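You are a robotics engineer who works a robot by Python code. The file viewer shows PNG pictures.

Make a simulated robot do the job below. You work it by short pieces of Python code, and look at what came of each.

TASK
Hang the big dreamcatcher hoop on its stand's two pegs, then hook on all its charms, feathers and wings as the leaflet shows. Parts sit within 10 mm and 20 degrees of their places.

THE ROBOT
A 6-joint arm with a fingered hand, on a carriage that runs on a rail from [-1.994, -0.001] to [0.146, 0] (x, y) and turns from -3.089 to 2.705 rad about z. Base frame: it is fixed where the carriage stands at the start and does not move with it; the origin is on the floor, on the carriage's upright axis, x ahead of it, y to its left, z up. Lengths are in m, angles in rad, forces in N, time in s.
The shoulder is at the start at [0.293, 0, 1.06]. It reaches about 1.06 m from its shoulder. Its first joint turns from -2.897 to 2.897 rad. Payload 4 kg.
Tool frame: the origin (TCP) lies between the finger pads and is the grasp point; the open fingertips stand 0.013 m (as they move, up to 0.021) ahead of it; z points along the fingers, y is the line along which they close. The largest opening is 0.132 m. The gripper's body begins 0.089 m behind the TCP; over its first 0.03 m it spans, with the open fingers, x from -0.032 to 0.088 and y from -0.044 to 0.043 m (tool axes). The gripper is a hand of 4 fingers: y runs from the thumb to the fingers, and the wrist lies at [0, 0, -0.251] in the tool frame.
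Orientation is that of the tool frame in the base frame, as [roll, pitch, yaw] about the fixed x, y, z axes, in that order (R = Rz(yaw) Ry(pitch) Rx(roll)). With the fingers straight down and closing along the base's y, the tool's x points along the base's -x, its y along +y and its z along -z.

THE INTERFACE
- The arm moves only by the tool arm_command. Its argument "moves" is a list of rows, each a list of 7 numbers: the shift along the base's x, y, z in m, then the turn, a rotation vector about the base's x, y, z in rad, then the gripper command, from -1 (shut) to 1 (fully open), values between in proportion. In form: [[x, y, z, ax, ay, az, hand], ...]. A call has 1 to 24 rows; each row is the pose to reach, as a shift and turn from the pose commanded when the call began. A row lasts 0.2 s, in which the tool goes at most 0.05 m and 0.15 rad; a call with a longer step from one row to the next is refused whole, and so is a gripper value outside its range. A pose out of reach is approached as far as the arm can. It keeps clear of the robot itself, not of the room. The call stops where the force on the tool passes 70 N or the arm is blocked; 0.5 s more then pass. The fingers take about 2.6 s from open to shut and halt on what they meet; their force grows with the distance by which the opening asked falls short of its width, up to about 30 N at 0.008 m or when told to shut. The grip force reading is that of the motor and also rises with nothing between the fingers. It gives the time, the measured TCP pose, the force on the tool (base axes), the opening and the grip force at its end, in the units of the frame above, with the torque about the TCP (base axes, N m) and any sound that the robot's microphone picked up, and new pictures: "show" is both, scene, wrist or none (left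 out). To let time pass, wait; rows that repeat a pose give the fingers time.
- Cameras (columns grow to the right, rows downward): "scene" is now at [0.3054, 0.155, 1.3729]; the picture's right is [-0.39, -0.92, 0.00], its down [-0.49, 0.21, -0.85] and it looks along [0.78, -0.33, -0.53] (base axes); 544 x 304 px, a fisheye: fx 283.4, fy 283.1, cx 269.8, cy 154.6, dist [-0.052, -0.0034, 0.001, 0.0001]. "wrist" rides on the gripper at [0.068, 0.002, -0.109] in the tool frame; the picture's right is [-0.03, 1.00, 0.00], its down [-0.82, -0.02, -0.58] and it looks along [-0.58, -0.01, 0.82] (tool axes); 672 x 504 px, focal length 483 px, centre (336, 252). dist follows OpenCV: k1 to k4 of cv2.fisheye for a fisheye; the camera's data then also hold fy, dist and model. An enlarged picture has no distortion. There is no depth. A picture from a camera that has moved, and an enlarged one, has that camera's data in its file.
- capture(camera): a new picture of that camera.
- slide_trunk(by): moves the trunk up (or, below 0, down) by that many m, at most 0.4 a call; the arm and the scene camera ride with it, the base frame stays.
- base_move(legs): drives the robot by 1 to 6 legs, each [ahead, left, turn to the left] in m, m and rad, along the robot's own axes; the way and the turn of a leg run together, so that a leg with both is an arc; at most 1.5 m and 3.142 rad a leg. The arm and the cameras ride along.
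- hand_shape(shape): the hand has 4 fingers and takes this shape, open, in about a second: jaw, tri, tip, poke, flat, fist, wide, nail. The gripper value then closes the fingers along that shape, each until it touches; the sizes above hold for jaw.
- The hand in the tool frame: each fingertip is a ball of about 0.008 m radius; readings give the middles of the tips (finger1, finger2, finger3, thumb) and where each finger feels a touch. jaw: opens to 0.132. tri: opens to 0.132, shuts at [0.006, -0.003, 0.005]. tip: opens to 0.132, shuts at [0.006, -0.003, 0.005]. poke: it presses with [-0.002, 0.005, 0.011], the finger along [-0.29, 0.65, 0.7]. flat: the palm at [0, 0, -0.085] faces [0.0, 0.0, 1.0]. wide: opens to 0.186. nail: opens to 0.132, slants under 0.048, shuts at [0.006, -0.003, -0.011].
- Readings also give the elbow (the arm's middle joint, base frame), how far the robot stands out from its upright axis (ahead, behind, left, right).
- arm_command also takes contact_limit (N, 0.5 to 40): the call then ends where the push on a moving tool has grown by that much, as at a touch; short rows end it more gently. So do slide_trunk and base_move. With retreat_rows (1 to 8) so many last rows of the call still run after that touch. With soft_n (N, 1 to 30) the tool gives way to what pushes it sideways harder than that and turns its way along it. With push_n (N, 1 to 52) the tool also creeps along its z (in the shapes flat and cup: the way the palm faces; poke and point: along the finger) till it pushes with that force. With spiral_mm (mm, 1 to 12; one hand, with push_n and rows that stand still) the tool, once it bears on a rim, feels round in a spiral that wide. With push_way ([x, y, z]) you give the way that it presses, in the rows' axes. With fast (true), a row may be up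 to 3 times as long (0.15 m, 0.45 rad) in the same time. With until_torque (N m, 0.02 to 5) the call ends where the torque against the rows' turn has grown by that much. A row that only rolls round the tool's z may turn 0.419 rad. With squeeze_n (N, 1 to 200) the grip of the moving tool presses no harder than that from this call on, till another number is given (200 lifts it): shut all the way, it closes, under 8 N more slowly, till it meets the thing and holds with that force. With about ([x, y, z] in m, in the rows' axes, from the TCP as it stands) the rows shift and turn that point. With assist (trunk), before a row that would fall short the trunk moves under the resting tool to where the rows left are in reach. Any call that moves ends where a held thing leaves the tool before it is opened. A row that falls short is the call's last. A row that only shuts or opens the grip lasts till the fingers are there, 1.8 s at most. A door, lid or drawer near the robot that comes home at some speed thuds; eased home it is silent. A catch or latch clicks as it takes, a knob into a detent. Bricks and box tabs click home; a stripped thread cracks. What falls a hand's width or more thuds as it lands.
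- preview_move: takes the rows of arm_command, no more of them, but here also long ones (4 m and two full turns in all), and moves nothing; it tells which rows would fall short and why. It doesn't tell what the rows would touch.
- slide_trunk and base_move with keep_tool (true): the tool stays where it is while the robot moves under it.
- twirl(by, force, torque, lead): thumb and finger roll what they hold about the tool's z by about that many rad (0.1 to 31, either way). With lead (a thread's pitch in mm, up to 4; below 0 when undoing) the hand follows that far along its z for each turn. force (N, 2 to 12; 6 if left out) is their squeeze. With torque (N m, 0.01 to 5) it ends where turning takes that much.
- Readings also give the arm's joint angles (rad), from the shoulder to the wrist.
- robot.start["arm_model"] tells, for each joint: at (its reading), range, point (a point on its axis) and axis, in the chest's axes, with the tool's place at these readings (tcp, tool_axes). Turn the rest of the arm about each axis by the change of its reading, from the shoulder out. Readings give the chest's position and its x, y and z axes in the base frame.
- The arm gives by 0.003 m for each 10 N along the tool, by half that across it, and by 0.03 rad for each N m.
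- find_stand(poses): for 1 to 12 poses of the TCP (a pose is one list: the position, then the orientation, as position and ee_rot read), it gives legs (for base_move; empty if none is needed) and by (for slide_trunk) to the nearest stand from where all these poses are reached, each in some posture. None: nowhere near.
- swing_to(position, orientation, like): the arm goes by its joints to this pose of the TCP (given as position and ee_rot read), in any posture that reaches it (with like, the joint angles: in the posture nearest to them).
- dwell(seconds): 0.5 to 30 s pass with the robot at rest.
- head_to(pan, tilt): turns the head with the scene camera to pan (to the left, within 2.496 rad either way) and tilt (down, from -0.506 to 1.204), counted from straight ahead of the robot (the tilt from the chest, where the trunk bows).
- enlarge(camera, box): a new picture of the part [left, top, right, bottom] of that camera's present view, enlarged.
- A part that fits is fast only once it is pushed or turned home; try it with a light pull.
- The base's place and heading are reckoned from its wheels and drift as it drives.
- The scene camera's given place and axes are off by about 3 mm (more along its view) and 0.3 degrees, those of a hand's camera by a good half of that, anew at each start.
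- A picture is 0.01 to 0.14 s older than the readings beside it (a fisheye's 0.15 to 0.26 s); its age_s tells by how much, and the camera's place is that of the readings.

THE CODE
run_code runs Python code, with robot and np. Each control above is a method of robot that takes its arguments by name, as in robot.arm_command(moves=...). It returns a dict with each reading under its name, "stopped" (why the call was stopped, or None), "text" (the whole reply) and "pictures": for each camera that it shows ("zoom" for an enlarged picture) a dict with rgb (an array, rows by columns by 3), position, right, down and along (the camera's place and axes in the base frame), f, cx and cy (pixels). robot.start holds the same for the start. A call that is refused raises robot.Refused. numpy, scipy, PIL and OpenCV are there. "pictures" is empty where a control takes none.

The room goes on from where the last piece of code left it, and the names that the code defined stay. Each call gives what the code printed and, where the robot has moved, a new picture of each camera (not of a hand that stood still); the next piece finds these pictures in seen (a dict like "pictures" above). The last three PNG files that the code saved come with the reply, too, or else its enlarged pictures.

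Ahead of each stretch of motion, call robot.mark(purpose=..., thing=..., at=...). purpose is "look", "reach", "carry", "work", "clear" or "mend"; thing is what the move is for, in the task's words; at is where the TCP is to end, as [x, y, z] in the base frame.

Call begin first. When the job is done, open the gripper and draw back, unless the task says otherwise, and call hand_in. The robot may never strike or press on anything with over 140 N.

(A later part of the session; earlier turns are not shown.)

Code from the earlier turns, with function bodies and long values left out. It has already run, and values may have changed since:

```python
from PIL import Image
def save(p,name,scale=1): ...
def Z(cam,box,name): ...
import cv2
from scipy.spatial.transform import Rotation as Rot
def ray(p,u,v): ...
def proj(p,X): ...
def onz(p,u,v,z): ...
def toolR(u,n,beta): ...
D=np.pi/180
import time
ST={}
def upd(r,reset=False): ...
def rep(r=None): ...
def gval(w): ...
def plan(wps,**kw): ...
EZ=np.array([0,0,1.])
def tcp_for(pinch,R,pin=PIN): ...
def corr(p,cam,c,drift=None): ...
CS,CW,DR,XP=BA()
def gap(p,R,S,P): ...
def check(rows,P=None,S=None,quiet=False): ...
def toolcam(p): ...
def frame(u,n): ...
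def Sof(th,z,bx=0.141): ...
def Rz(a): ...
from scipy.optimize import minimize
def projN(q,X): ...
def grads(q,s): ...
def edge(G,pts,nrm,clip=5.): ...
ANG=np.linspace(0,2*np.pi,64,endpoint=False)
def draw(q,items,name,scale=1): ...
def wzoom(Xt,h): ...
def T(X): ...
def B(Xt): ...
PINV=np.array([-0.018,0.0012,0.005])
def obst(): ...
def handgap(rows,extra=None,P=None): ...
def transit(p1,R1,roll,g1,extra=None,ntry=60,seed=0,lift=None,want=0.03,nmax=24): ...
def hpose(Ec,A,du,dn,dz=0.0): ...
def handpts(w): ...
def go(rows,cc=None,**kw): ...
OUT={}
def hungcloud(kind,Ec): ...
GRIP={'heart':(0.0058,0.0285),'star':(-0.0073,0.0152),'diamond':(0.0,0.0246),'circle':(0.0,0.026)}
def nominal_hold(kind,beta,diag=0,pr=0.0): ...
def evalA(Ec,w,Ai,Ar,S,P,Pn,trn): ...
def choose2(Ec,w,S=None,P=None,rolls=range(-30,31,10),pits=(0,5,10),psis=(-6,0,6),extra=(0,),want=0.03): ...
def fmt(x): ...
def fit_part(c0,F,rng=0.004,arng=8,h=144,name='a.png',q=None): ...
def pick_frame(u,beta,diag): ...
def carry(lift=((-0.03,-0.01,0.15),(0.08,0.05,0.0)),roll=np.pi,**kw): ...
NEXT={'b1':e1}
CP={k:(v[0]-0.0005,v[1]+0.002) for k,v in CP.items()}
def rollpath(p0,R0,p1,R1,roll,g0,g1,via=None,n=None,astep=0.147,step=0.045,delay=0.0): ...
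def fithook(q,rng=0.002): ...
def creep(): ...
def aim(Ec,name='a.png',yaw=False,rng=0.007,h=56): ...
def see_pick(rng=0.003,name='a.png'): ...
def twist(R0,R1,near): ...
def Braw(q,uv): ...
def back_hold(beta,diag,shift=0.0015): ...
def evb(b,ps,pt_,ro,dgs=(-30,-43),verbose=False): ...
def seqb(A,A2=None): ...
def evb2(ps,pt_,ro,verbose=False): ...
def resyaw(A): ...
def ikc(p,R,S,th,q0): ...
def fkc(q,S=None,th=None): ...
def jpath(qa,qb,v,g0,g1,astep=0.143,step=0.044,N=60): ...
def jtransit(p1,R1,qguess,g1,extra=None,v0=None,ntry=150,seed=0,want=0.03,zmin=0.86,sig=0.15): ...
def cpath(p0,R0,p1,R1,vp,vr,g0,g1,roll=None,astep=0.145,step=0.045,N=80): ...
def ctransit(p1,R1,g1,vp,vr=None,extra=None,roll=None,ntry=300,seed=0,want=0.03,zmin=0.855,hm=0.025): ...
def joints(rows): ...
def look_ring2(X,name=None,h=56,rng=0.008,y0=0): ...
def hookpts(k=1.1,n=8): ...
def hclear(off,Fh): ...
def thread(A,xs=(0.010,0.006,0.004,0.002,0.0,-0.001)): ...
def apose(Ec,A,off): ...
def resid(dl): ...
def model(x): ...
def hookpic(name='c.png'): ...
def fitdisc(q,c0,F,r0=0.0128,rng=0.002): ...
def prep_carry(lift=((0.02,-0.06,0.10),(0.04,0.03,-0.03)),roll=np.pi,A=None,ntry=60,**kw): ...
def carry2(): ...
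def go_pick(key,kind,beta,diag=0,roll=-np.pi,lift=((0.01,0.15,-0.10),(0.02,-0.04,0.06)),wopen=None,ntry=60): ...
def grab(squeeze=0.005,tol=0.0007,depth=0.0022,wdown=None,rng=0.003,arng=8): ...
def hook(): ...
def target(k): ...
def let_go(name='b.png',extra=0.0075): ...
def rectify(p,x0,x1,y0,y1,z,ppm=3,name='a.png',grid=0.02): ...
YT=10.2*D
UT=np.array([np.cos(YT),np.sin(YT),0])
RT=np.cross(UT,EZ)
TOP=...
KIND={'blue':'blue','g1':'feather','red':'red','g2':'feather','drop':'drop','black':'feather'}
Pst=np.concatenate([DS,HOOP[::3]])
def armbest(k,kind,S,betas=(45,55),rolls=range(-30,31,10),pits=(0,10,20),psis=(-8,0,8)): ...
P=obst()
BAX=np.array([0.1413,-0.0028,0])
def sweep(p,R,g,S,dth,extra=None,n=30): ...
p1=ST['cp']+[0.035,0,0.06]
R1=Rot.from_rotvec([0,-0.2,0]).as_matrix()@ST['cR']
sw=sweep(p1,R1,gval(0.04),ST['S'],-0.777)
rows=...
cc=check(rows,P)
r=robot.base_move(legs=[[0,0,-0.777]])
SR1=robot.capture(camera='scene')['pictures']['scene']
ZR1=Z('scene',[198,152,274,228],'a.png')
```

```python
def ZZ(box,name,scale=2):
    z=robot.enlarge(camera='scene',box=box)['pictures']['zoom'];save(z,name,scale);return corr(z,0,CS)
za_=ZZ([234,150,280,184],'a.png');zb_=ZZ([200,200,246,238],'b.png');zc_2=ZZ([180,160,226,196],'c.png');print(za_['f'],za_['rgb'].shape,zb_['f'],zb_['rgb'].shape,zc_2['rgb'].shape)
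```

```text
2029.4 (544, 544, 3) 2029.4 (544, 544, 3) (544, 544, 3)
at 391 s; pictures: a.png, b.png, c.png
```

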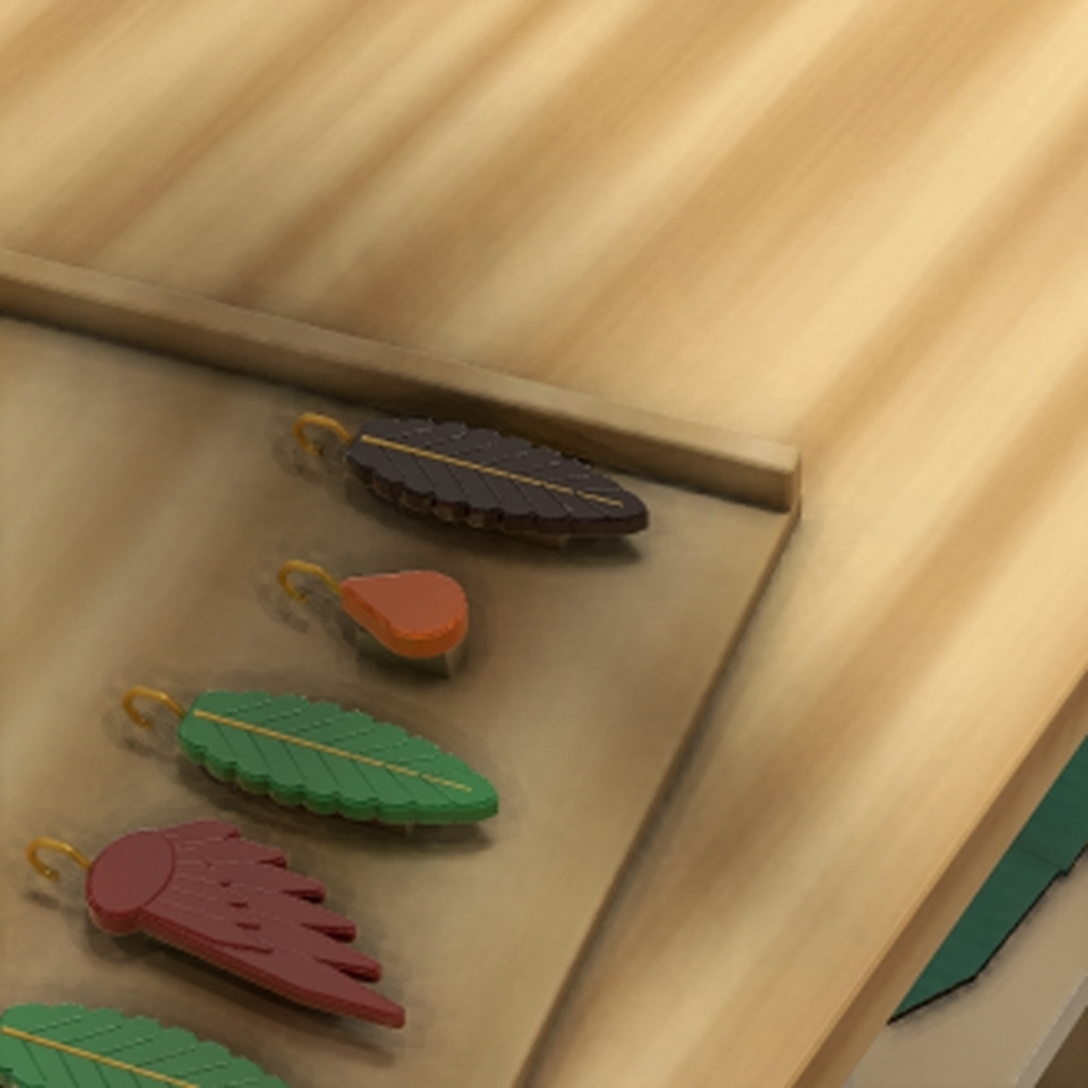

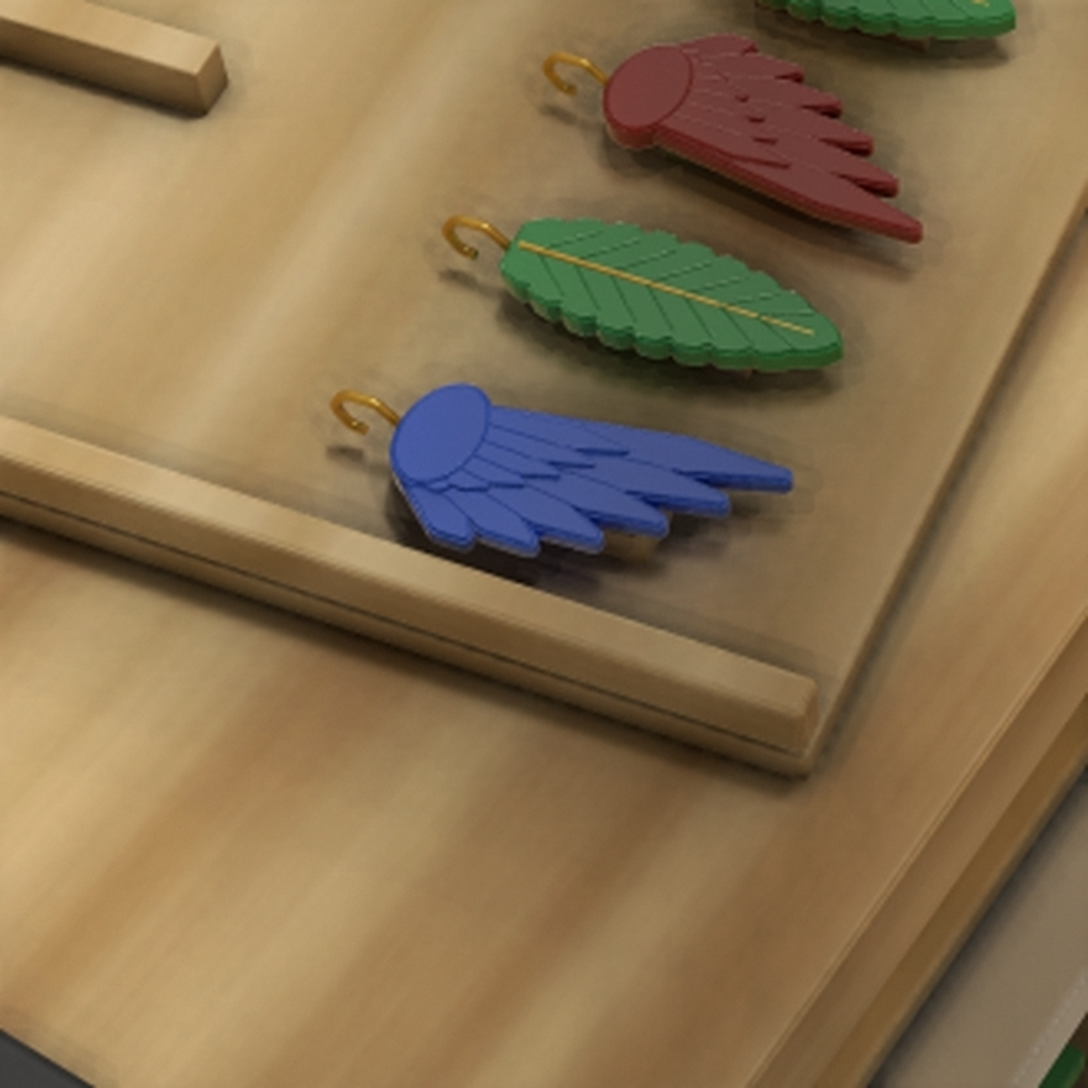

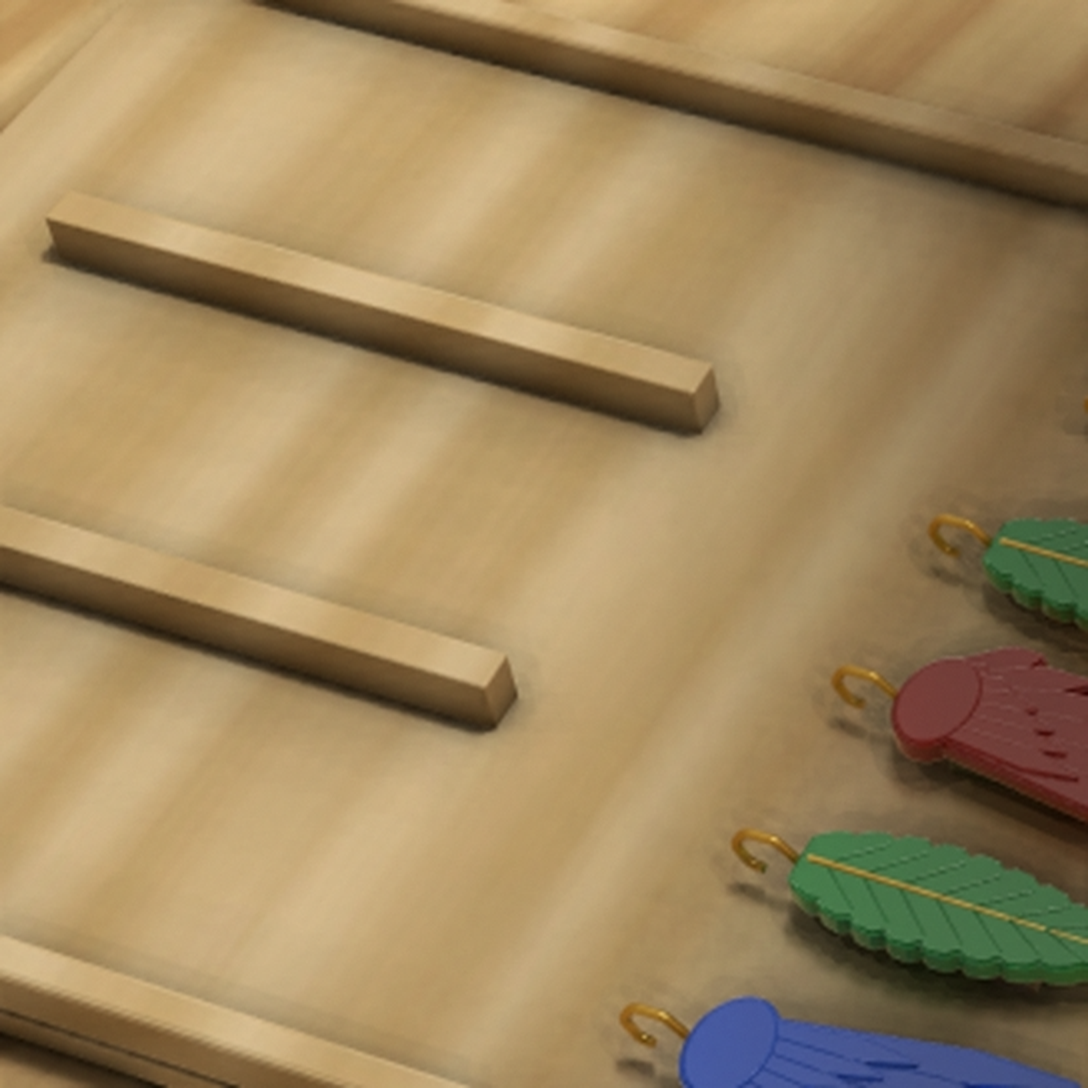

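```python
def vert(p,top,bot,z0):
    Bt=onz(p,bot[0]/2,bot[1]/2,z0);o,d=ray(p,top[0]/2,top[1]/2);t=((Bt-o)[:2]@d[:2])/(d[:2]@d[:2]);return Bt,(o+d*t)[2]-z0
def tc(X): d=np.array(X)-TOP['g2'];return np.array([d@RT,-d@UT,X[2]])*1e3
for nm,p,top,bot,z0 in (('rim R',za_,(786,472),(786,511),0.812),('rim L',zb_,(800,715),(800,755),0.812),('floor',zb_,(800,755),(802,776),0.806),('bar',zc_2,(695,392),(697,433),0.812),('bar2',zc_2,(487,686),(491,728),0.812),('feather tip',za_,(492,800),(492,819),0.820),('drop',za_,(410,634),(411,657),0.820),('wing tip',zb_,(788,478),(789,492),0.821),('wing head',zb_,(625,130),(627,150),0.820)):
    Bt,h=vert(p,top,bot,z0);print(nm,tc(Bt).round(1),'h %.1f'%(h*1e3))
print('rim R top outer',tc(onz(za_,400,447/2,0.824)),'top inner',tc(onz(za_,393,236,0.824)),'far',tc(onz(za_,0,316/2,0.812)))
print('rim L top inner',tc(onz(zb_,817/2,678/2,0.824)),tc(onz(zb_,0,416/2,0.824)),'outer',tc(onz(zb_,400,715/2,0.824)))
print('drop block corner',tc(onz(za_,448/2,676/2,0.812)),tc(onz(za_,358/2,654/2,0.812)),'black block',tc(onz(za_,565/2,548/2,0.812)),'g2 block',tc(onz(za_,412/2,836/2,0.812)))
for nm,p,a,b in (('black',za_,(363,437),(622,505)),('g2',za_,(196,711),(470,790)),('g1',zb_,(522,245),(812,332))): print(nm,tc(onz(p,a[0]/2,a[1]/2,0.8275)),tc(onz(p,b[0]/2,b[1]/2,0.8275)))
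```

```text
rim R [114.5  94.9 812. ] h 12.6
rim L [-166.4   98.3  812. ] h 13.2
floor [-167.1   98.5  806. ] h 7.2
bar [ 16.9 -83.9 812. ] h 12.8
bar2 [-73.4 -82.8 812. ] h 12.9
feather tip [ -0.6  70.3 820. ] h 6.1
drop [ 36.1  35.6 820. ] h 7.3
wing tip [-121.    75.6  821. ] h 4.5
wing head [-56.6   8.8 820. ] h 6.4
rim R top outer [123.8321  94.8586 824.    ] top inner [115.0318  94.6055 824.    ] far [ 111.3573 -106.2868  812.    ]
rim L top inner [-157.2811   98.4311  824.    ] [-159.6253  -73.1785  824.    ] outer [-165.2569   98.7384  824.    ]
drop block corner [ 40.3516  42.196  812.    ] [ 39.5217  20.8199 812.    ] black block [ 85.8927  51.6288 812.    ] g2 block [ -4.6357  53.203  812.    ]
black [ 88.9539   0.9857 827.5   ] [ 88.9866  64.7181 827.5   ]
g2 [ -0.4151   1.9342 827.5   ] [ -0.6385  65.6697 827.5   ]
g1 [-90.5261   3.5406 827.5   ] [-89.803   66.5086 827.5   ]
at 391 s; pictures: none, as the robot has not moved
```

```python
print([ (k,proj(SR1,[*CP[k],0.82]).round()) for k in ('h4','c3','s3','d3','s2')])
zd_=ZZ([70,250,130,304],'a.png')
```

```text
[('h4', array([ 97., 290.])), ('c3', array([116., 310.])), ('s3', array([137., 330.])), ('d3', array([ 85., 305.])), ('s2', array([102., 325.]))]
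at 391 s; pictures: a.png
```

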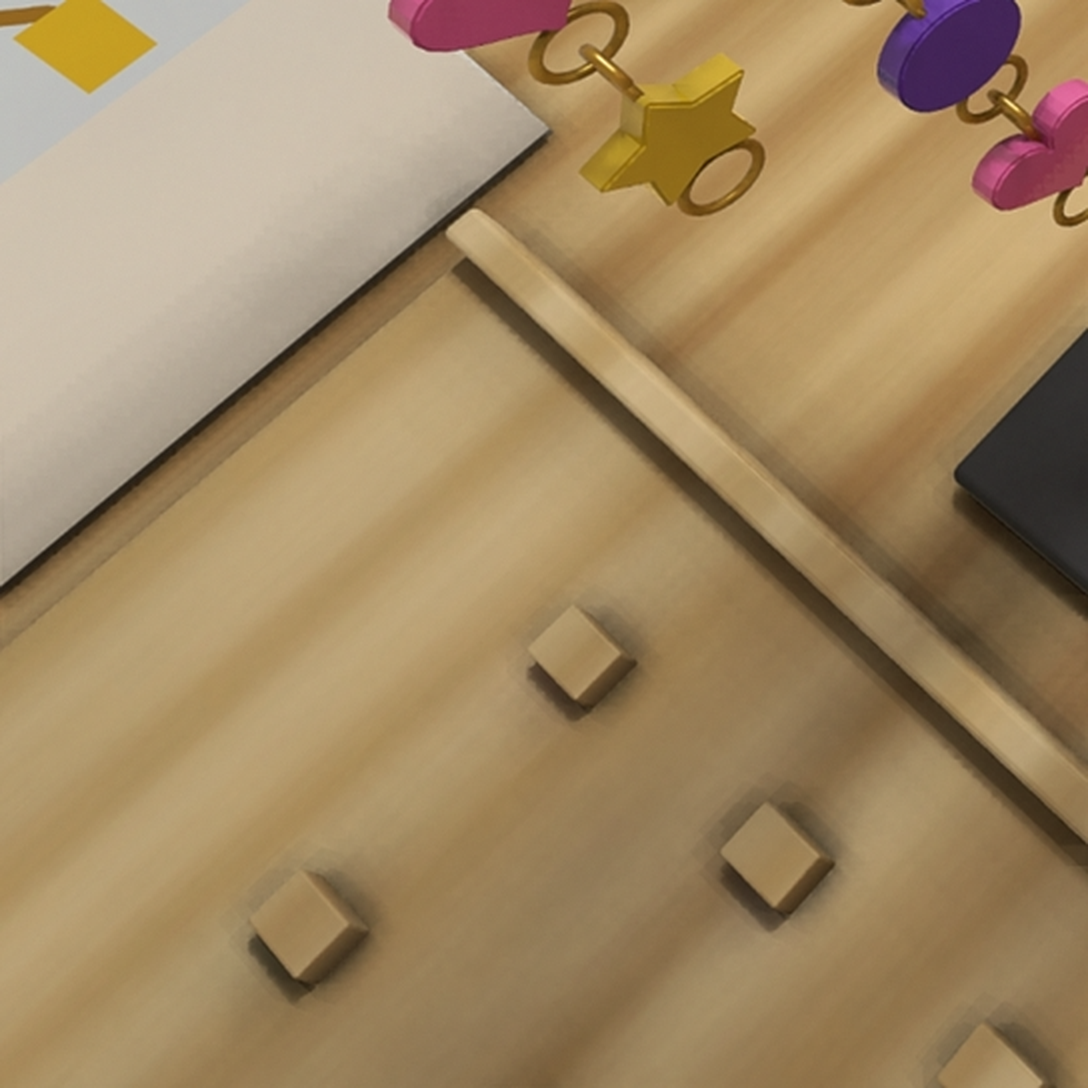

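```python
for uv in ((577,604),(624,653),(578,698),(530,650)): print(onz(zd_,uv[0]/2,uv[1]/2,0.821))
print(vert(zd_,(624,653),(636,662),0.812),vert(zd_,(578,698),(589,709),0.812),vert(zd_,(350,925),(368,931),0.812))
print(projN(zd_,[[0.89,0.104,0.812],[0.89,0.104,0.824]])[0]*2)
z_=robot.enlarge(camera='scene',box=[70,250,130,304])['pictures']['zoom'];im=Image.fromarray(np.asarray(z_['rgb']).astype('uint8')).crop((250,285,340,375)).resize((900,900),Image.BICUBIC);im.save('a.png')
```

```text
[0.9051 0.103  0.821 ]
[0.8838 0.1031 0.821 ]
[0.884  0.1145 0.821 ]
[0.9049 0.1148 0.821 ]
(array([0.8856, 0.1039, 0.812 ]), np.float64(0.006359827611814972)) (array([0.8856, 0.1157, 0.812 ]), np.float64(0.006435159527423795)) (array([0.8854, 0.1678, 0.812 ]), np.float64(0.006862284262869056))
[[625.8391 652.7609]
 [600.2796 638.8494]]
at 391 s; pictures: a.png
```

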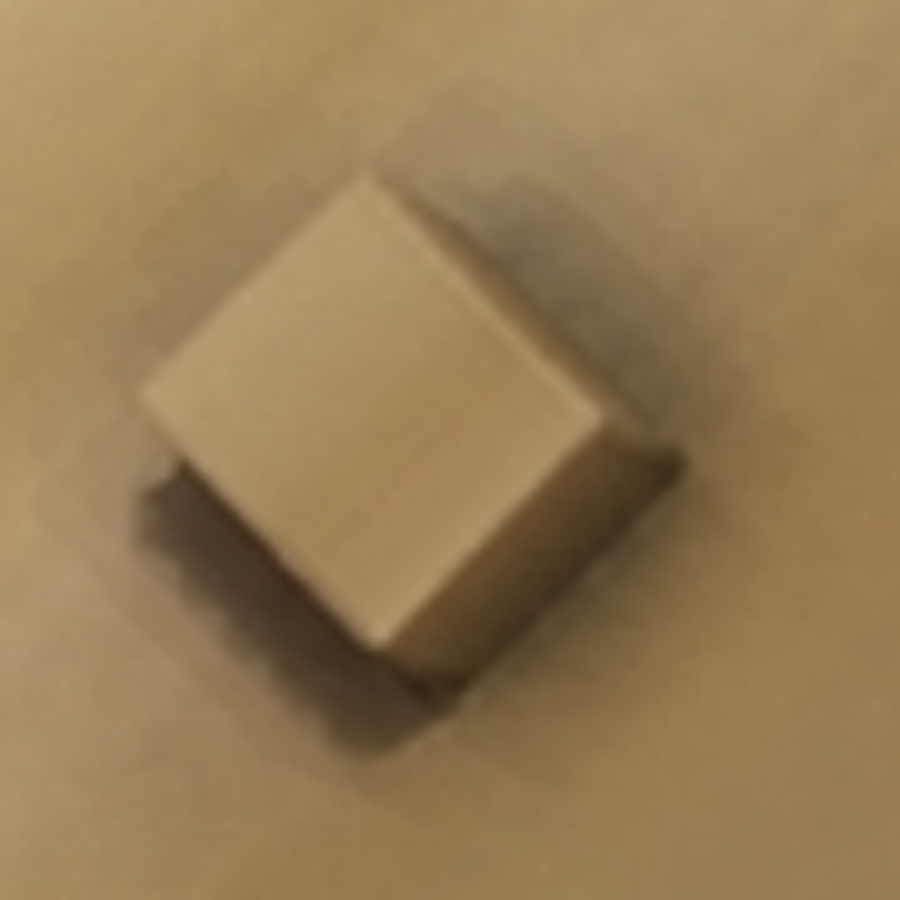

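```python
zh_=robot.enlarge(camera='scene',box=[238,50,310,122])['pictures']['zoom'];zh_=corr(zh_,0,CS);print(T(zh_['position']))
im=dict(zh_);im['rgb']=cv2.resize(np.asarray(zh_['rgb']).astype('uint8'),None,fx=2,fy=2,interpolation=cv2.INTER_CUBIC);im['f']=zh_['f']*2;im['cx']*=2;im['cy']*=2
H=handpts(0.040);its=[]
for h in H[:36]:
    X=B(h[:3]);v_=X-im['position'];v_/=np.linalg.norm(v_);a_=np.cross(v_,im['down']);a_/=np.linalg.norm(a_);b_=np.cross(v_,a_)
    if h[0]<0: its.append((projN(im,X+h[3]*(np.outer(np.cos(ANG[::4]),a_)+np.outer(np.sin(ANG[::4]),b_)))[0],(255,255,0)))
draw(im,its,'a.png');save(im,'b.png')
```

```text
[-0.6223 -0.2597  0.0968]
at 391 s; pictures: a.png, b.png
```

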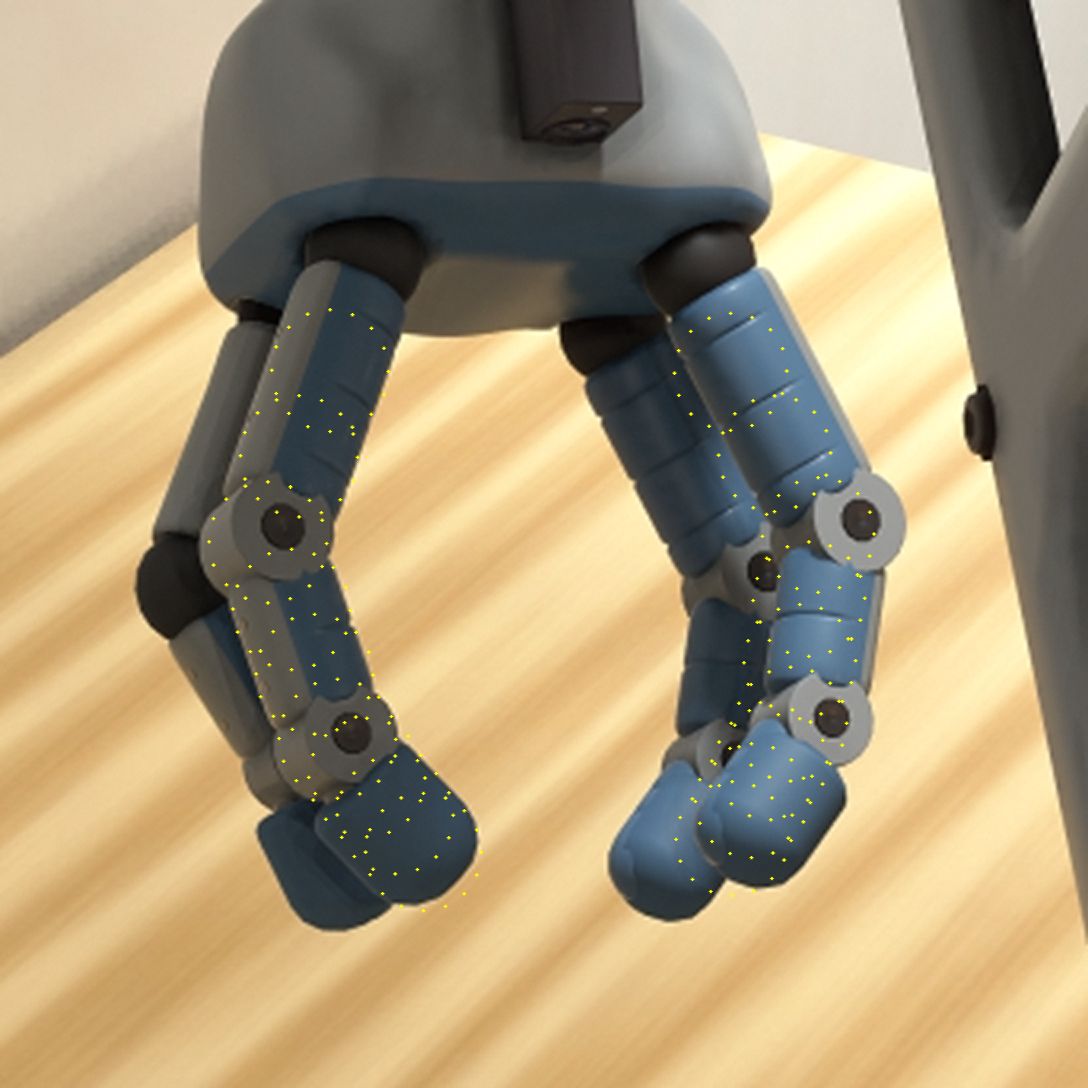

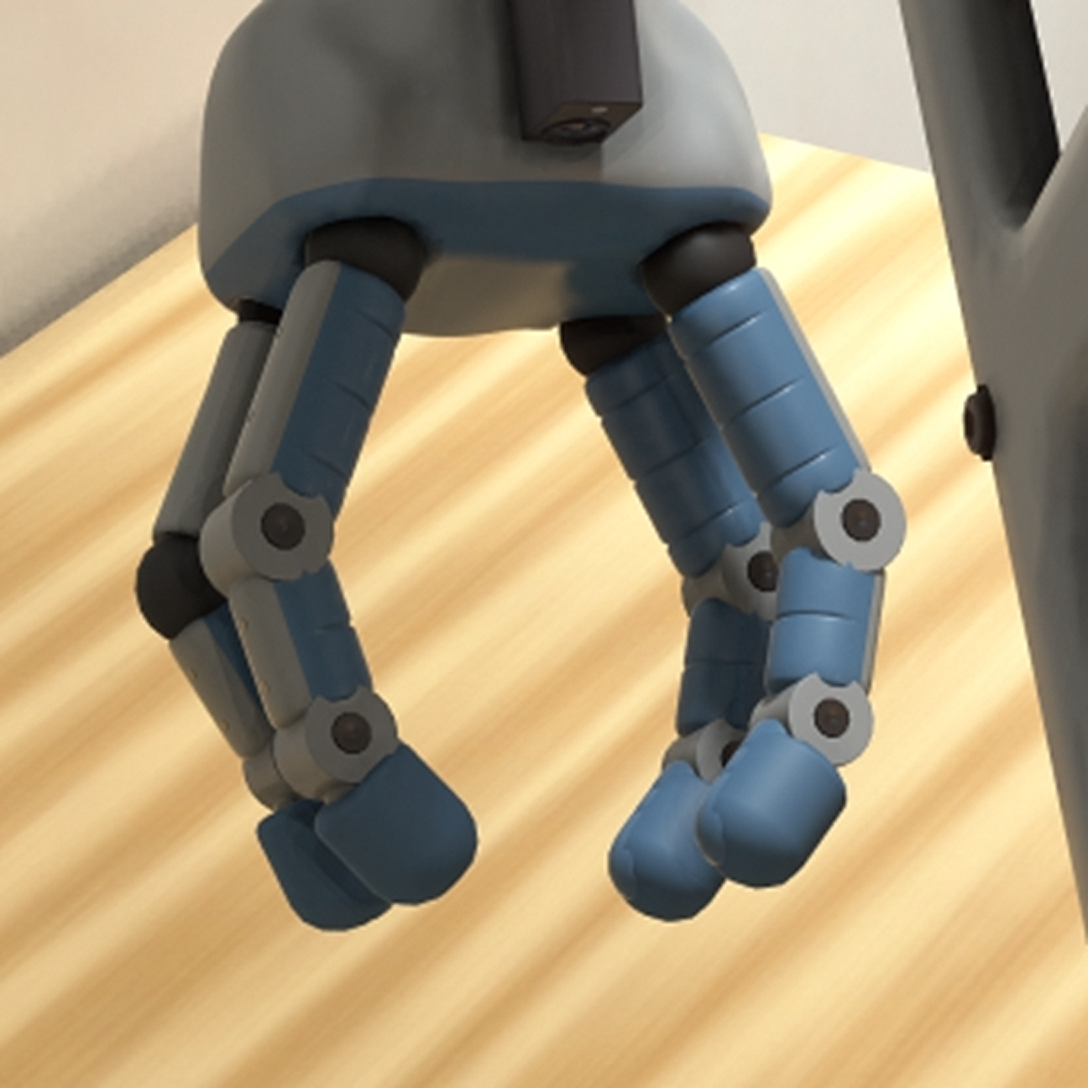

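```python
GRIP['feather']=(-0.0095,0.026)
def armtab(k,kind,S,b,diag=0,rolls=(0,),pits=(20,),psis=(0,)):
    nominal_hold(kind,b*D,diag*D);print(k,kind,'beta',b,'diag',diag,'rows roll, cols pitch',pits)
    for ro in rolls:
        o=[]
        for pt_ in pits:
            c=[]
            for ry in psis:
                ps=ry-(resyaw((0,pt_,ro)) if pt_ or ro else 0);A=np.array([ps,pt_,ro])*D;g_=np.array([gap(*hpose(NEXT[k],A,du,dn,dz),S,Pst) for du,dn,dz in ((0.003,0.02,0),(0,-0.001,-0.004))]);c.append('%3d'%(g_[:,:4].min()*1e3)+('!' if g_[:,4].max()>1.96 or g_[:,5].max()>0.785 else ' '))
            o.append(''.join(c))
        print('  %3d'%ro,' | '.join(o))
armtab('b2','feather',ST['S'],23,rolls=(10,20,30,40),pits=(15,20,25,30,35,40),psis=(0,-8))
armtab('b2','feather',ST['S'],35,rolls=(10,20,30,40),pits=(10,15,20,25,30),psis=(0,-8))
armtab('b4','feather',Sof(0.2,1.178),23,rolls=(-10,-20,-30,-40),pits=(15,20,25,30,35),psis=(0,8))
armtab('b3','feather',Sof(0.2,1.178),50,rolls=(-20,-30,-40),pits=(0,5,10,15),psis=(0,8))
```

```text
b2 feather beta 23 diag 0 rows roll, cols pitch (15, 20, 25, 30, 35, 40)
   10 -38 -29  | -27 -17  | -18  -5  |  -9   2  |  -1   9  |  -1   8 
   20 -38 -22  | -23 -12  | -10   0  |  -2   9  |   5  16  |   6  18 
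   30 -34 -15  | -21  -5  |  -7   5  |   4  14  |  13  21  |  17  23 
   40 -29  -8  | -17   0  |  -3   3  |   8  19  |  17  27  |  23  30 
b2 feather beta 35 diag 0 rows roll, cols pitch (10, 15, 20, 25, 30)
   10 -21 -10  | -13   0  |  -6   6  |  -1  10  |  -2   8 
   20 -16  -4  |  -4   5  |   3  13  |  10  19  |  10  16 
   30 -13   0  |  -1  11  |   9  19  |  16  25  |  18  25 
   40  -8   0  |   0   9  |  14  27  |  22  33  |  27  34 
b4 feather beta 23 diag 0 rows roll, cols pitch (15, 20, 25, 30, 35)
  -10  -8   0  |  -1   0  |   4  14  |  10  23  |  15  27 
  -20  -3   0  |   0   4  |  10  16  |  18  32  |  23  34 
  -30   0   0  |   0   9  |   9  21  |  26  37  |  32  40 
  -40   0   7  |   0  15  |  11  28  |  29  42  |  39  46 
b3 feather beta 50 diag 0 rows roll, cols pitch (0, 5, 10, 15)
  -20  -6   7  |  -1   9  |   3  11  |   0   5 
  -30   5  13  |   9  21  |  13  18  |  11  12 
  -40   0  15  |  13  27  |  22  26  |  19  22
at 391 s; pictures: none, as the robot has not moved
```

```python
def tray_pts():
    O=TOP['g2'].copy();O[2]=0;W=lambda r,s,z:O+RT*r*1e-3-UT*s*1e-3+EZ*z
    P=[W(r,s,0.8245) for r in (115,124,-157.5,-166) for s in np.arange(-250,99,3)]+[W(r,s,0.8245) for r in (17,26,-73,-64) for s in np.arange(-230,-83,6)]
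    return np.array(P)
TRAY=tray_pts()
R=pick_frame(UT,27*D,0);pin=TOP['g1']-UT*0.022;p1=tcp_for(pin+[0,0,0.11],R,PINV)
print(twist(ST['cR'],R,-np.pi))
rows,cc,hh=transit(p1,R,twist(ST['cR'],R,-np.pi),gval(0.10),lift=((0.03,0.03,-0.03),(0,-0.02,0.05)),ntry=40);Q=joints(rows);print(Q[[0,len(Q)//2,-1]])
robot.mark(purpose='reach',thing='green feather',at=list(map(float,tcp_for(pin,R,PINV))))
r=go(rows+rows[-1:],cc);rep();time.sleep(0.4)
def basecam(q):
    b=dict(q);b['position']=B(q['position']);b['right'],b['down'],b['along']=ST['cR']@q['right'],ST['cR']@q['down'],ST['cR']@q['along'];return b
WG0=basecam(toolcam(robot.capture(camera='wrist')['pictures']['wrist']))
WG1=basecam(wzoom(T(pin-UT*0.008),152));save(WG1,'a.png')
```

```text
-3.800043707217335
27 rows; arm gaps [0.1295 0.1345 0.117  0.122 ] bend 1.04..1.75 reach 0.683 hand gap mid 0.121 ends 0.280 0.118 via [[0.02, 0.05, -0.06], [-0.03, -0.03, 0.04]]
[[ 0.3283  0.7843  0.      1.3128  0.032   1.7504  1.2319  0.    ]
 [ 0.1184  0.7241  0.      1.6328 -0.0846  1.3068 -0.4126  0.    ]
 [-0.1066  0.7649  0.      1.7642 -0.285   1.0378 -1.9346  0.    ]]
t 397.7 stop None p [0.7624, -0.3451, 0.9462] F [0.7, -0.5, -0.2] w 0.0977 gf 0.1 
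  q [-0.103, 0.766, 0.0, 1.766, -0.288, 1.038, -1.936] chest [0.3453, -0.1095, 1.177] elbow [0.6465, -0.2321, 1.4539] base [0.1408, 0.0015, -0.491]
at 398 s; pictures: scene, wrist, a.png
```

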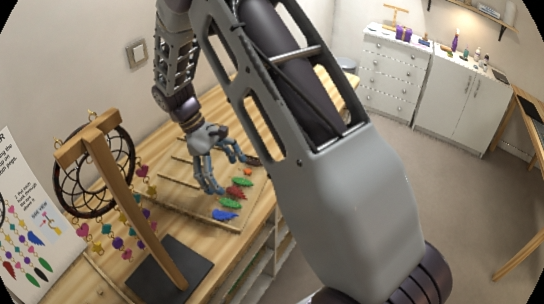

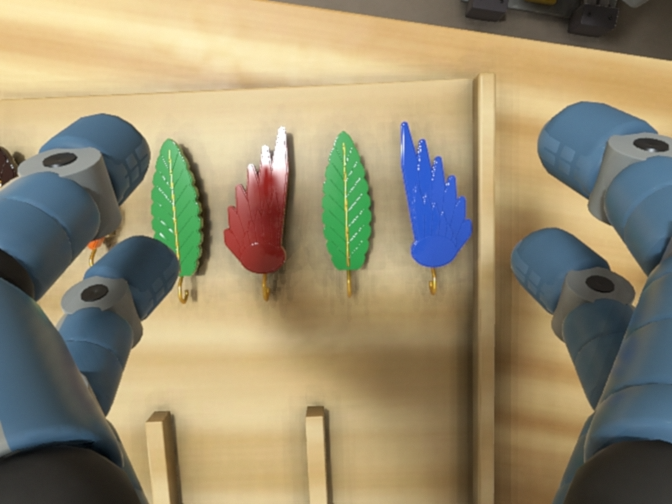

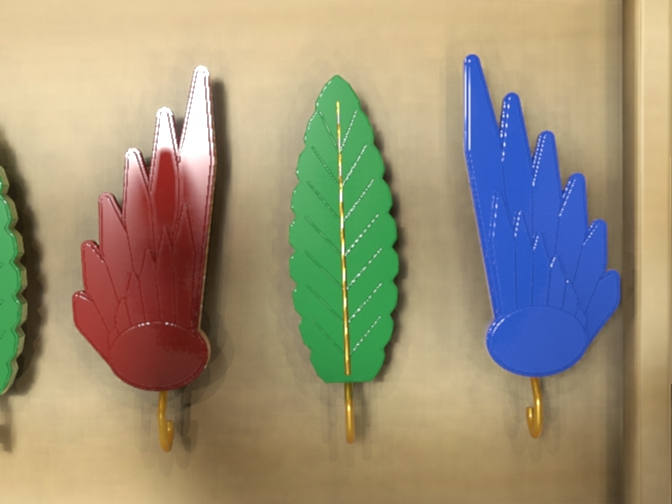

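```python
PPM=8
def topview(p,O,u,z,r0=-30,r1=30,s0=-20,s1=85,ppm=PPM):
    """rows = s (down), columns = r (right)"""
    r_=np.cross(u,EZ);S_,R_=np.meshgrid(np.arange(s0,s1,1/ppm),np.arange(r0,r1,1/ppm),indexing='ij')
    Pq=np.array([O[0],O[1],z])+np.outer(R_.ravel()*1e-3,r_)-np.outer(S_.ravel()*1e-3,u);uv=projN(p,Pq)[0].reshape(*S_.shape,2).astype(np.float32)-0.5
    return cv2.remap(np.asarray(p['rgb']).astype('uint8'),uv[...,0],uv[...,1],cv2.INTER_CUBIC)
WZ={k:basecam(wzoom(T(TOP[k]-UT*0.03),128)) for k in ('blue','g1','red','g2')}
ims=[topview(WZ[k],TOP[k],UT,0.827,-22.4,22.4) for k in ('blue','g1','red','g2')]
im=np.concatenate(ims,1).copy()
for s in range(-10,85,10): i=int((s+20)*PPM);cv2.line(im,(0,i),(im.shape[1],i),(255,255,255) if s else (255,0,0),1);cv2.putText(im,str(s),(2,i-2),0,0.5,(0,0,0))
for j in range(4):
    for r_ in (-20,-10,0,10,20): x=int(j*ims[0].shape[1]+(r_+22.4)*PPM);cv2.line(im,(x,0),(x,im.shape[0]),(255,255,255) if r_ else (255,0,0),1)
Image.fromarray(im).save('a.png');print(im.shape,WG1['position'])
```

```text
(840, 1436, 3) [ 0.7527 -0.3449  1.0766]
at 398 s; pictures: a.png
```

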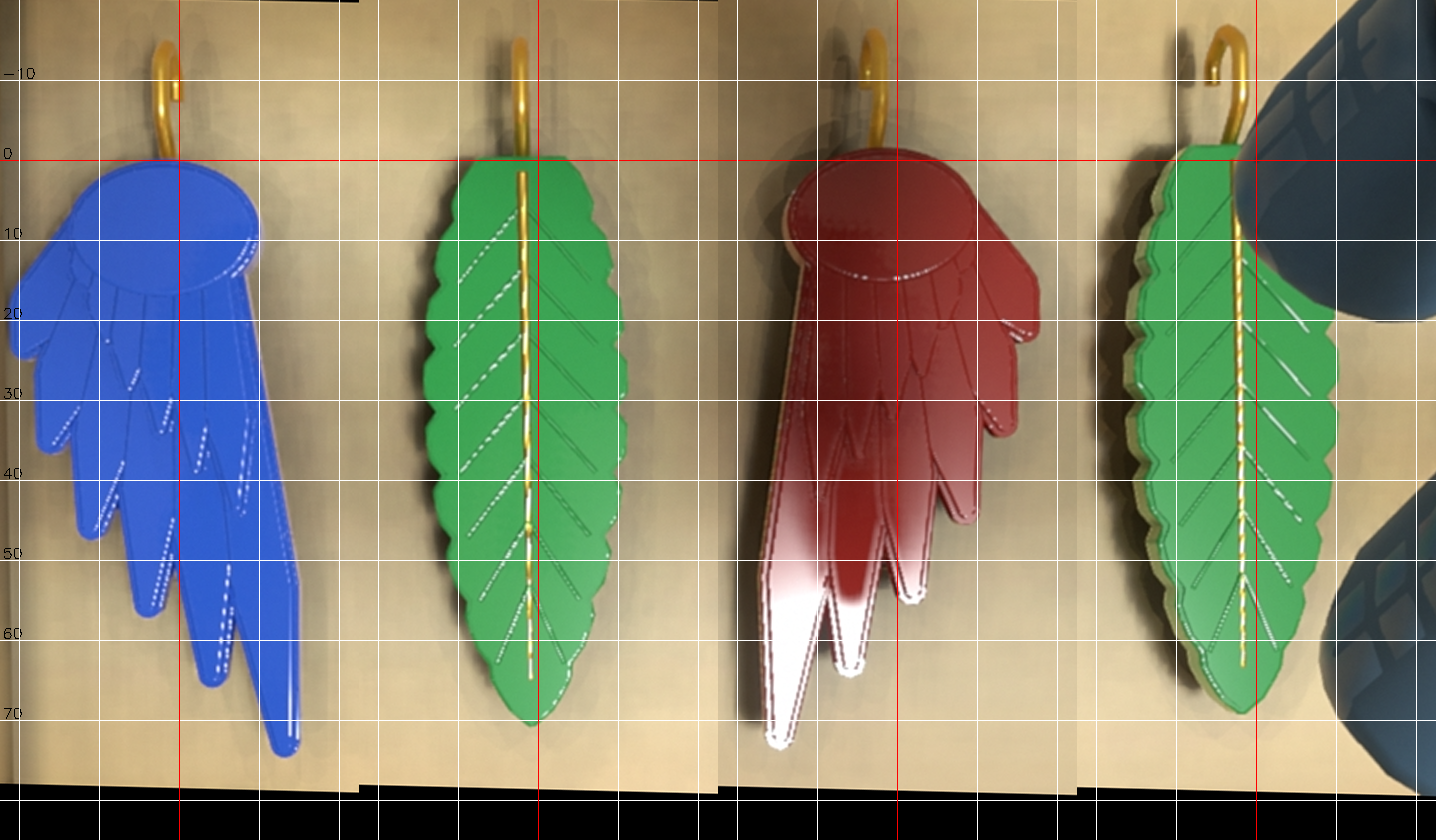

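```python
def contour(k,ch):
    im=topview(WZ[k],TOP[k],UT,0.8262,-26,26).astype(float);m=(im[...,ch]-im[...,0]>22).astype('uint8')
    m=cv2.morphologyEx(m,cv2.MORPH_CLOSE,np.ones((3,3),'uint8'));m[int(20.3*PPM):int(80*PPM)]=cv2.morphologyEx(m,cv2.MORPH_CLOSE,np.ones((1,25 if k=='g1' else 3),'uint8'))[int(20.3*PPM):int(80*PPM)]
    c=max(cv2.findContours(m,cv2.RETR_EXTERNAL,cv2.CHAIN_APPROX_NONE)[0],key=len)[:,0].astype(float)
    from scipy.ndimage import gaussian_filter1d
    c=gaussian_filter1d(c,2,axis=0,mode='wrap');return np.c_[c[:,0]/PPM-26,c[:,1]/PPM-20]
cf=contour('g1',1);cb=contour('blue',2)
ss=np.arange(3,66,1.);mid=np.array([(cf[np.abs(cf[:,1]-s)<0.3,0].max()+cf[np.abs(cf[:,1]-s)<0.3,0].min())/2 for s in ss]);k1,k0=np.polyfit(ss,mid,1);ang=np.arctan(k1);print(k0,ang/D)
def unrot(c,o): d=c-o;return np.c_[d[:,0]*np.cos(ang)-d[:,1]*np.sin(ang),d[:,0]*np.sin(ang)+d[:,1]*np.cos(ang)]
top=np.median(cf[(cf[:,1]<2)&(np.abs(cf[:,0]-k0)<5),1]);of=unrot(cf,[k0+k1*top,top]);print('top',top,'len',of[:,1].max())
ss=np.r_[0.25,np.arange(1,70.6,0.75)];hw=np.array([np.abs(of[(np.abs(of[:,1]-s)<0.15)&(np.abs(of[:,0])>(5 if s<1 else 0)),0]).mean() for s in ss]);print(np.c_[ss,hw][::4].T)
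Lf=of[:,1].max();half=np.r_[np.c_[np.linspace(1.8,hw[0]-0.5,6),np.zeros(6)],np.c_[hw,ss]]
SH={'feather':np.r_[half,[[0,Lf]],(half*[-1,1])[::-1]]}
hd=cb[cb[:,1]<12];tb=cb[:,1].min();e_=cv2.fitEllipse(np.float32(cb[(cb[:,1]<4)|((cb[:,1]<13)&(cb[:,0]>0))]*100));print(np.array(e_[0])/100,np.array(e_[1])/100,tb)
ob=unrot(cb,[-1.55,tb]);d_=np.r_[0,np.cumsum(np.linalg.norm(np.diff(ob,axis=0),axis=1))];t_=np.arange(0,d_[-1],0.9);ob=np.c_[np.interp(t_,d_,ob[:,0]),np.interp(t_,d_,ob[:,1])]
area=lambda o:0.5*np.sum(o[:,0]*np.roll(o[:,1],-1)-o[:,1]*np.roll(o[:,0],-1))
if area(ob)*area(SH['feather'])<0: ob=ob[::-1]
SH['blue']=ob;SH['red']=(ob*[-1,1])[::-1]
for k in SH:
    o=SH[k];cr=o[:,0]*np.roll(o[:,1],-1)-o[:,1]*np.roll(o[:,0],-1);print(k,area(o),'com',((o+np.roll(o,-1,0))*cr[:,None]).sum(0)/6/area(o))
    OUT[k]=np.c_[o[::6,0],12.5-o[::6,1]]
YT2=YT+ang;UT2=np.array([np.cos(YT2),np.sin(YT2),0]);RT2=np.cross(UT2,EZ);print(YT2/D)
im=np.full((800,1000,3),255,'uint8')
for k,x0 in (('blue',300),('feather',700)):
    for p_ in SH[k]: cv2.circle(im,(int(x0+p_[0]*10),int(30+p_[1]*10)),2,(0,0,0),-1)
    cv2.line(im,(x0,0),(x0,800),(255,0,0))
Image.fromarray(im).save('a.png')
```

```text
-2.111482364375847 0.9113539599527642
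top -0.625 len 71.37968487619365
[[ 0.25    3.25    6.25    9.25   12.25   15.25   18.25   21.25   24.25   27.25   30.25   33.25   36.25   39.25   42.25   45.25   48.25   51.25
  54.25   57.25   60.25   63.25   66.25   69.25  ]
 [ 5.4605  7.8596  8.9347  9.7796 10.9629 10.7538 12.0766 12.4906 11.6356 12.8455 12.5503 12.3949 12.5521 11.3086 11.8285 11.2966  9.8929 10.0469
   8.9655  8.1075  7.2668  5.5804  4.6913  2.8593]]
[-2.2189  8.9235] [18.343  24.3863] -0.3491272349818644
feather 1379.378586484804 com [-0.     32.7271]
blue 1594.5828036004132 com [-0.2325 31.7008]
red 1594.5828036004132 com [ 0.2325 31.7008]
11.111353959952764
at 398 s; pictures: a.png
```

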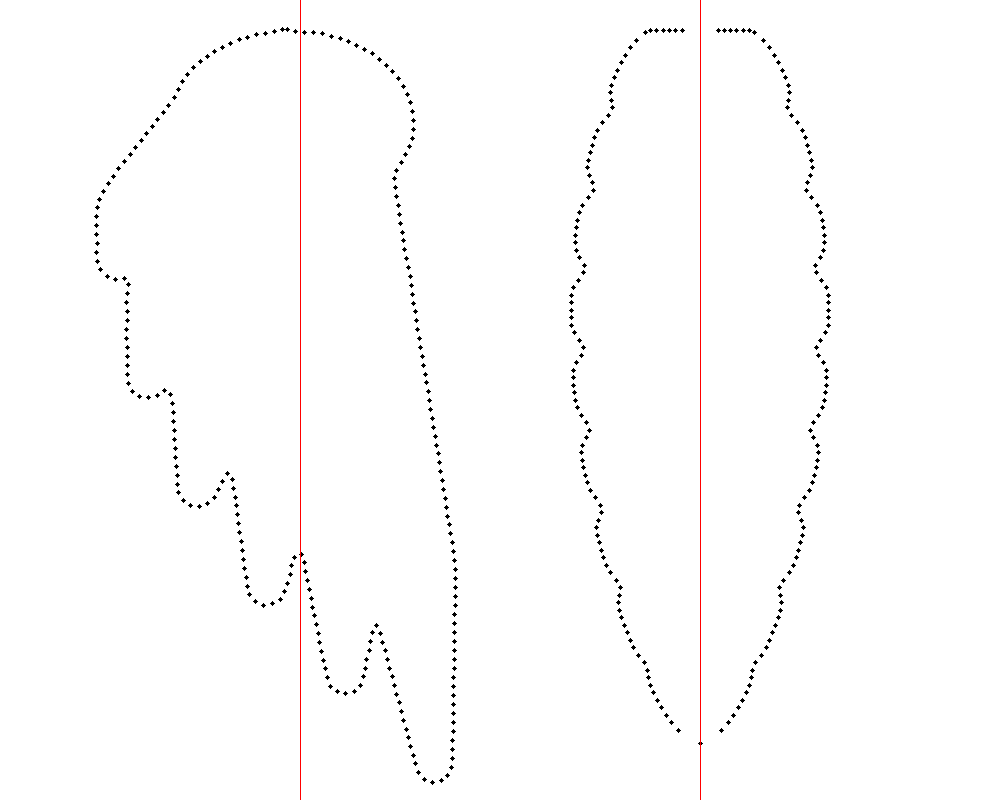

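```python
HT={'feather':0.003,'blue':0.0026,'red':0.0026,'drop':0.0035}
def shape3(kind): o=SH[kind];return np.c_[o[:,0]*1e-3,-o[:,1]*1e-3,np.full(len(o),HT[kind])]
def fit_shape(q,kind,O,F,dof='xyzy',rng=0.003,name=None,mask=None,prior=0.0):
    """O hook base, F (r,u,n) in q's frame; dof: 'xy y' planar, 'xyzy' with height, 'full' all six"""
    M=shape3(kind);tn=np.roll(M,-1,0)-np.roll(M,1,0);piv=np.array([0,-0.025,0])
    if mask is not None: k=mask(M);M,tn=M[k],tn[k]
    px=q['f']/np.linalg.norm(O-q['position'])*0.001;Gs=[grads(q,s) for s in (0.7*px,max(1.3,0.3*px),max(1.0,0.14*px))];Hh,Ww=q['rgb'].shape[:2]
    idx={'plane':[0,1,5],'xyzy':[0,1,2,5],'pitch':[0,1,3,5],'five':[0,1,2,3,5],'full':[0,1,2,3,4,5]}[dof];c0=O+F@piv;vd=F.T@(q['position']-c0);vd/=vd[2]
    def pose(v):
        x=np.zeros(6);x[idx]=v;F2=F@Rot.from_rotvec(x[3:]*D).as_matrix();return c0+F@((np.r_[x[:2],0]+vd*x[2])*1e-3)-F2@piv,F2,x
    def pts(v):
        O2,F2,x=pose(v);X=O2+M@F2.T;uv=projN(q,X)[0];t=projN(q,X+tn@F2.T*0.1)[0]-uv;t/=np.linalg.norm(t,axis=1)[:,None];return uv,np.c_[t[:,1],-t[:,0]]
    sc=lambda v,G:-edge(G,*pts(v),6.).mean()+prior*np.sum(pose(v)[2][2:5]**2*[1,0.1,0.1])
    g_=np.arange(-rng*1e3,rng*1e3+.01,0.75);z0=np.zeros(len(idx))
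    v=np.array(min((sc(np.r_[i,j,z0[2:-1],a],Gs[0]),(i,j,*z0[2:-1],a)) for i in g_ for j in g_ for a in np.arange(-rng*1500,rng*1500+.01,1.5))[1],float);st=np.diag(np.array([0.5,0.5,2,2,2,0.8])[idx])
    for G in Gs+Gs[-1:]: r_=minimize(sc,v,args=(G,),method='Nelder-Mead',options=dict(initial_simplex=np.r_[[v],v+st],xatol=0.01,fatol=1e-4));v=r_.x;st=st*0.6
    O2,F2,x=pose(v)
    if name: draw(q,[(pts(v)[0][::2],(255,0,0) if kind!='red' else (0,255,255)),(projN(q,[PINV])[0],(255,255,0))],name)
    return O2,F2,x,-r_.fun
PART={}
for k in ('blue','g1','red','g2'):
    O,F,x,s=fit_shape(WZ[k],KIND[k],TOP[k]+[0,0,-0.0008],frame(UT2,EZ),'xyzy',0.004);PART[k]=(O,F);print(k,O,x,'%.2f'%s)
def pick_pose(O,F,s,beta,diag=0,r0=0,dz=0):
    R=toolR(F[:,1]*np.cos(diag)+F[:,0]*np.sin(diag),EZ,beta);return tcp_for(O-F[:,1]*s+F[:,0]*r0+EZ*dz,R,PINV),R
p_meas0=ST['p'].copy();cp0=ST['cp'].copy()
p1,R1=pick_pose(*PART['g1'],0.023,33*D,dz=0.025)
rows=plan([(p1+[0,0,0.012],R1,gval(0.028),0.02),(p1,R1,gval(0.028),0.006)]);rows+=rows[-1:]*2;cc=check(rows,obst());r=go(rows,cc);rep();time.sleep(0.4)
q=wzoom(T(PART['g1'][0]-UT2*0.03),176);O,F,x,s=fit_shape(q,'feather',T(PART['g1'][0]),ST['cR'].T@PART['g1'][1],'xyzy',0.003,'a.png');print(B(O),x,s,'measured move',ST['p']-p_meas0,'commanded',ST['cp']-cp0,r['fingertips'])
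```

```text
blue [ 0.7898 -0.2905  0.8232] [-1.6585  0.4217  0.0394  0.      0.      0.106 ] 0.99
g1 [ 0.7978 -0.3341  0.8232] [-2.0888  0.6026  0.0088  0.      0.      0.1799] 0.95
red [ 0.8071 -0.3778  0.8227] [-2.3989  1.9296 -0.5099  0.      0.     -0.0009] 0.82
g2 [ 0.8152 -0.4217  0.8223] [-2.6282  2.1669 -0.941   0.      0.      0.1972] 0.77
8 rows; gaps upper/elbow/fore/hand [0.0797 0.0752 0.0891 0.1215] bend 1.03..1.05 reach 0.599
t 399.7 stop None p [0.7639, -0.3445, 0.8627] F [-0.6, 0.3, -0.6] w 0.0293 gf 0.0 
  q [-0.129, 0.972, 0.0, 1.667, -0.344, 1.033, -1.873] chest [0.3452, -0.1095, 1.177] elbow [0.6948, -0.2424, 1.3836] base [0.1408, 0.0015, -0.491]
[ 0.7967 -0.3329  0.8221] [-1.7093 -0.9156 -1.1505  0.      0.     -0.8419] 0.9519531014696418 measured move [ 0.0015  0.0006 -0.0835] commanded [ 0.0007  0.0017 -0.0844] [[0.018, 0.0214, 0.005], [-0.0184, 0.0227, 0.0053], [-0.0173, -0.0217, 0.0042], [0.0182, -0.024, 0.0052]]
at 400 s; pictures: scene, wrist, a.png
```

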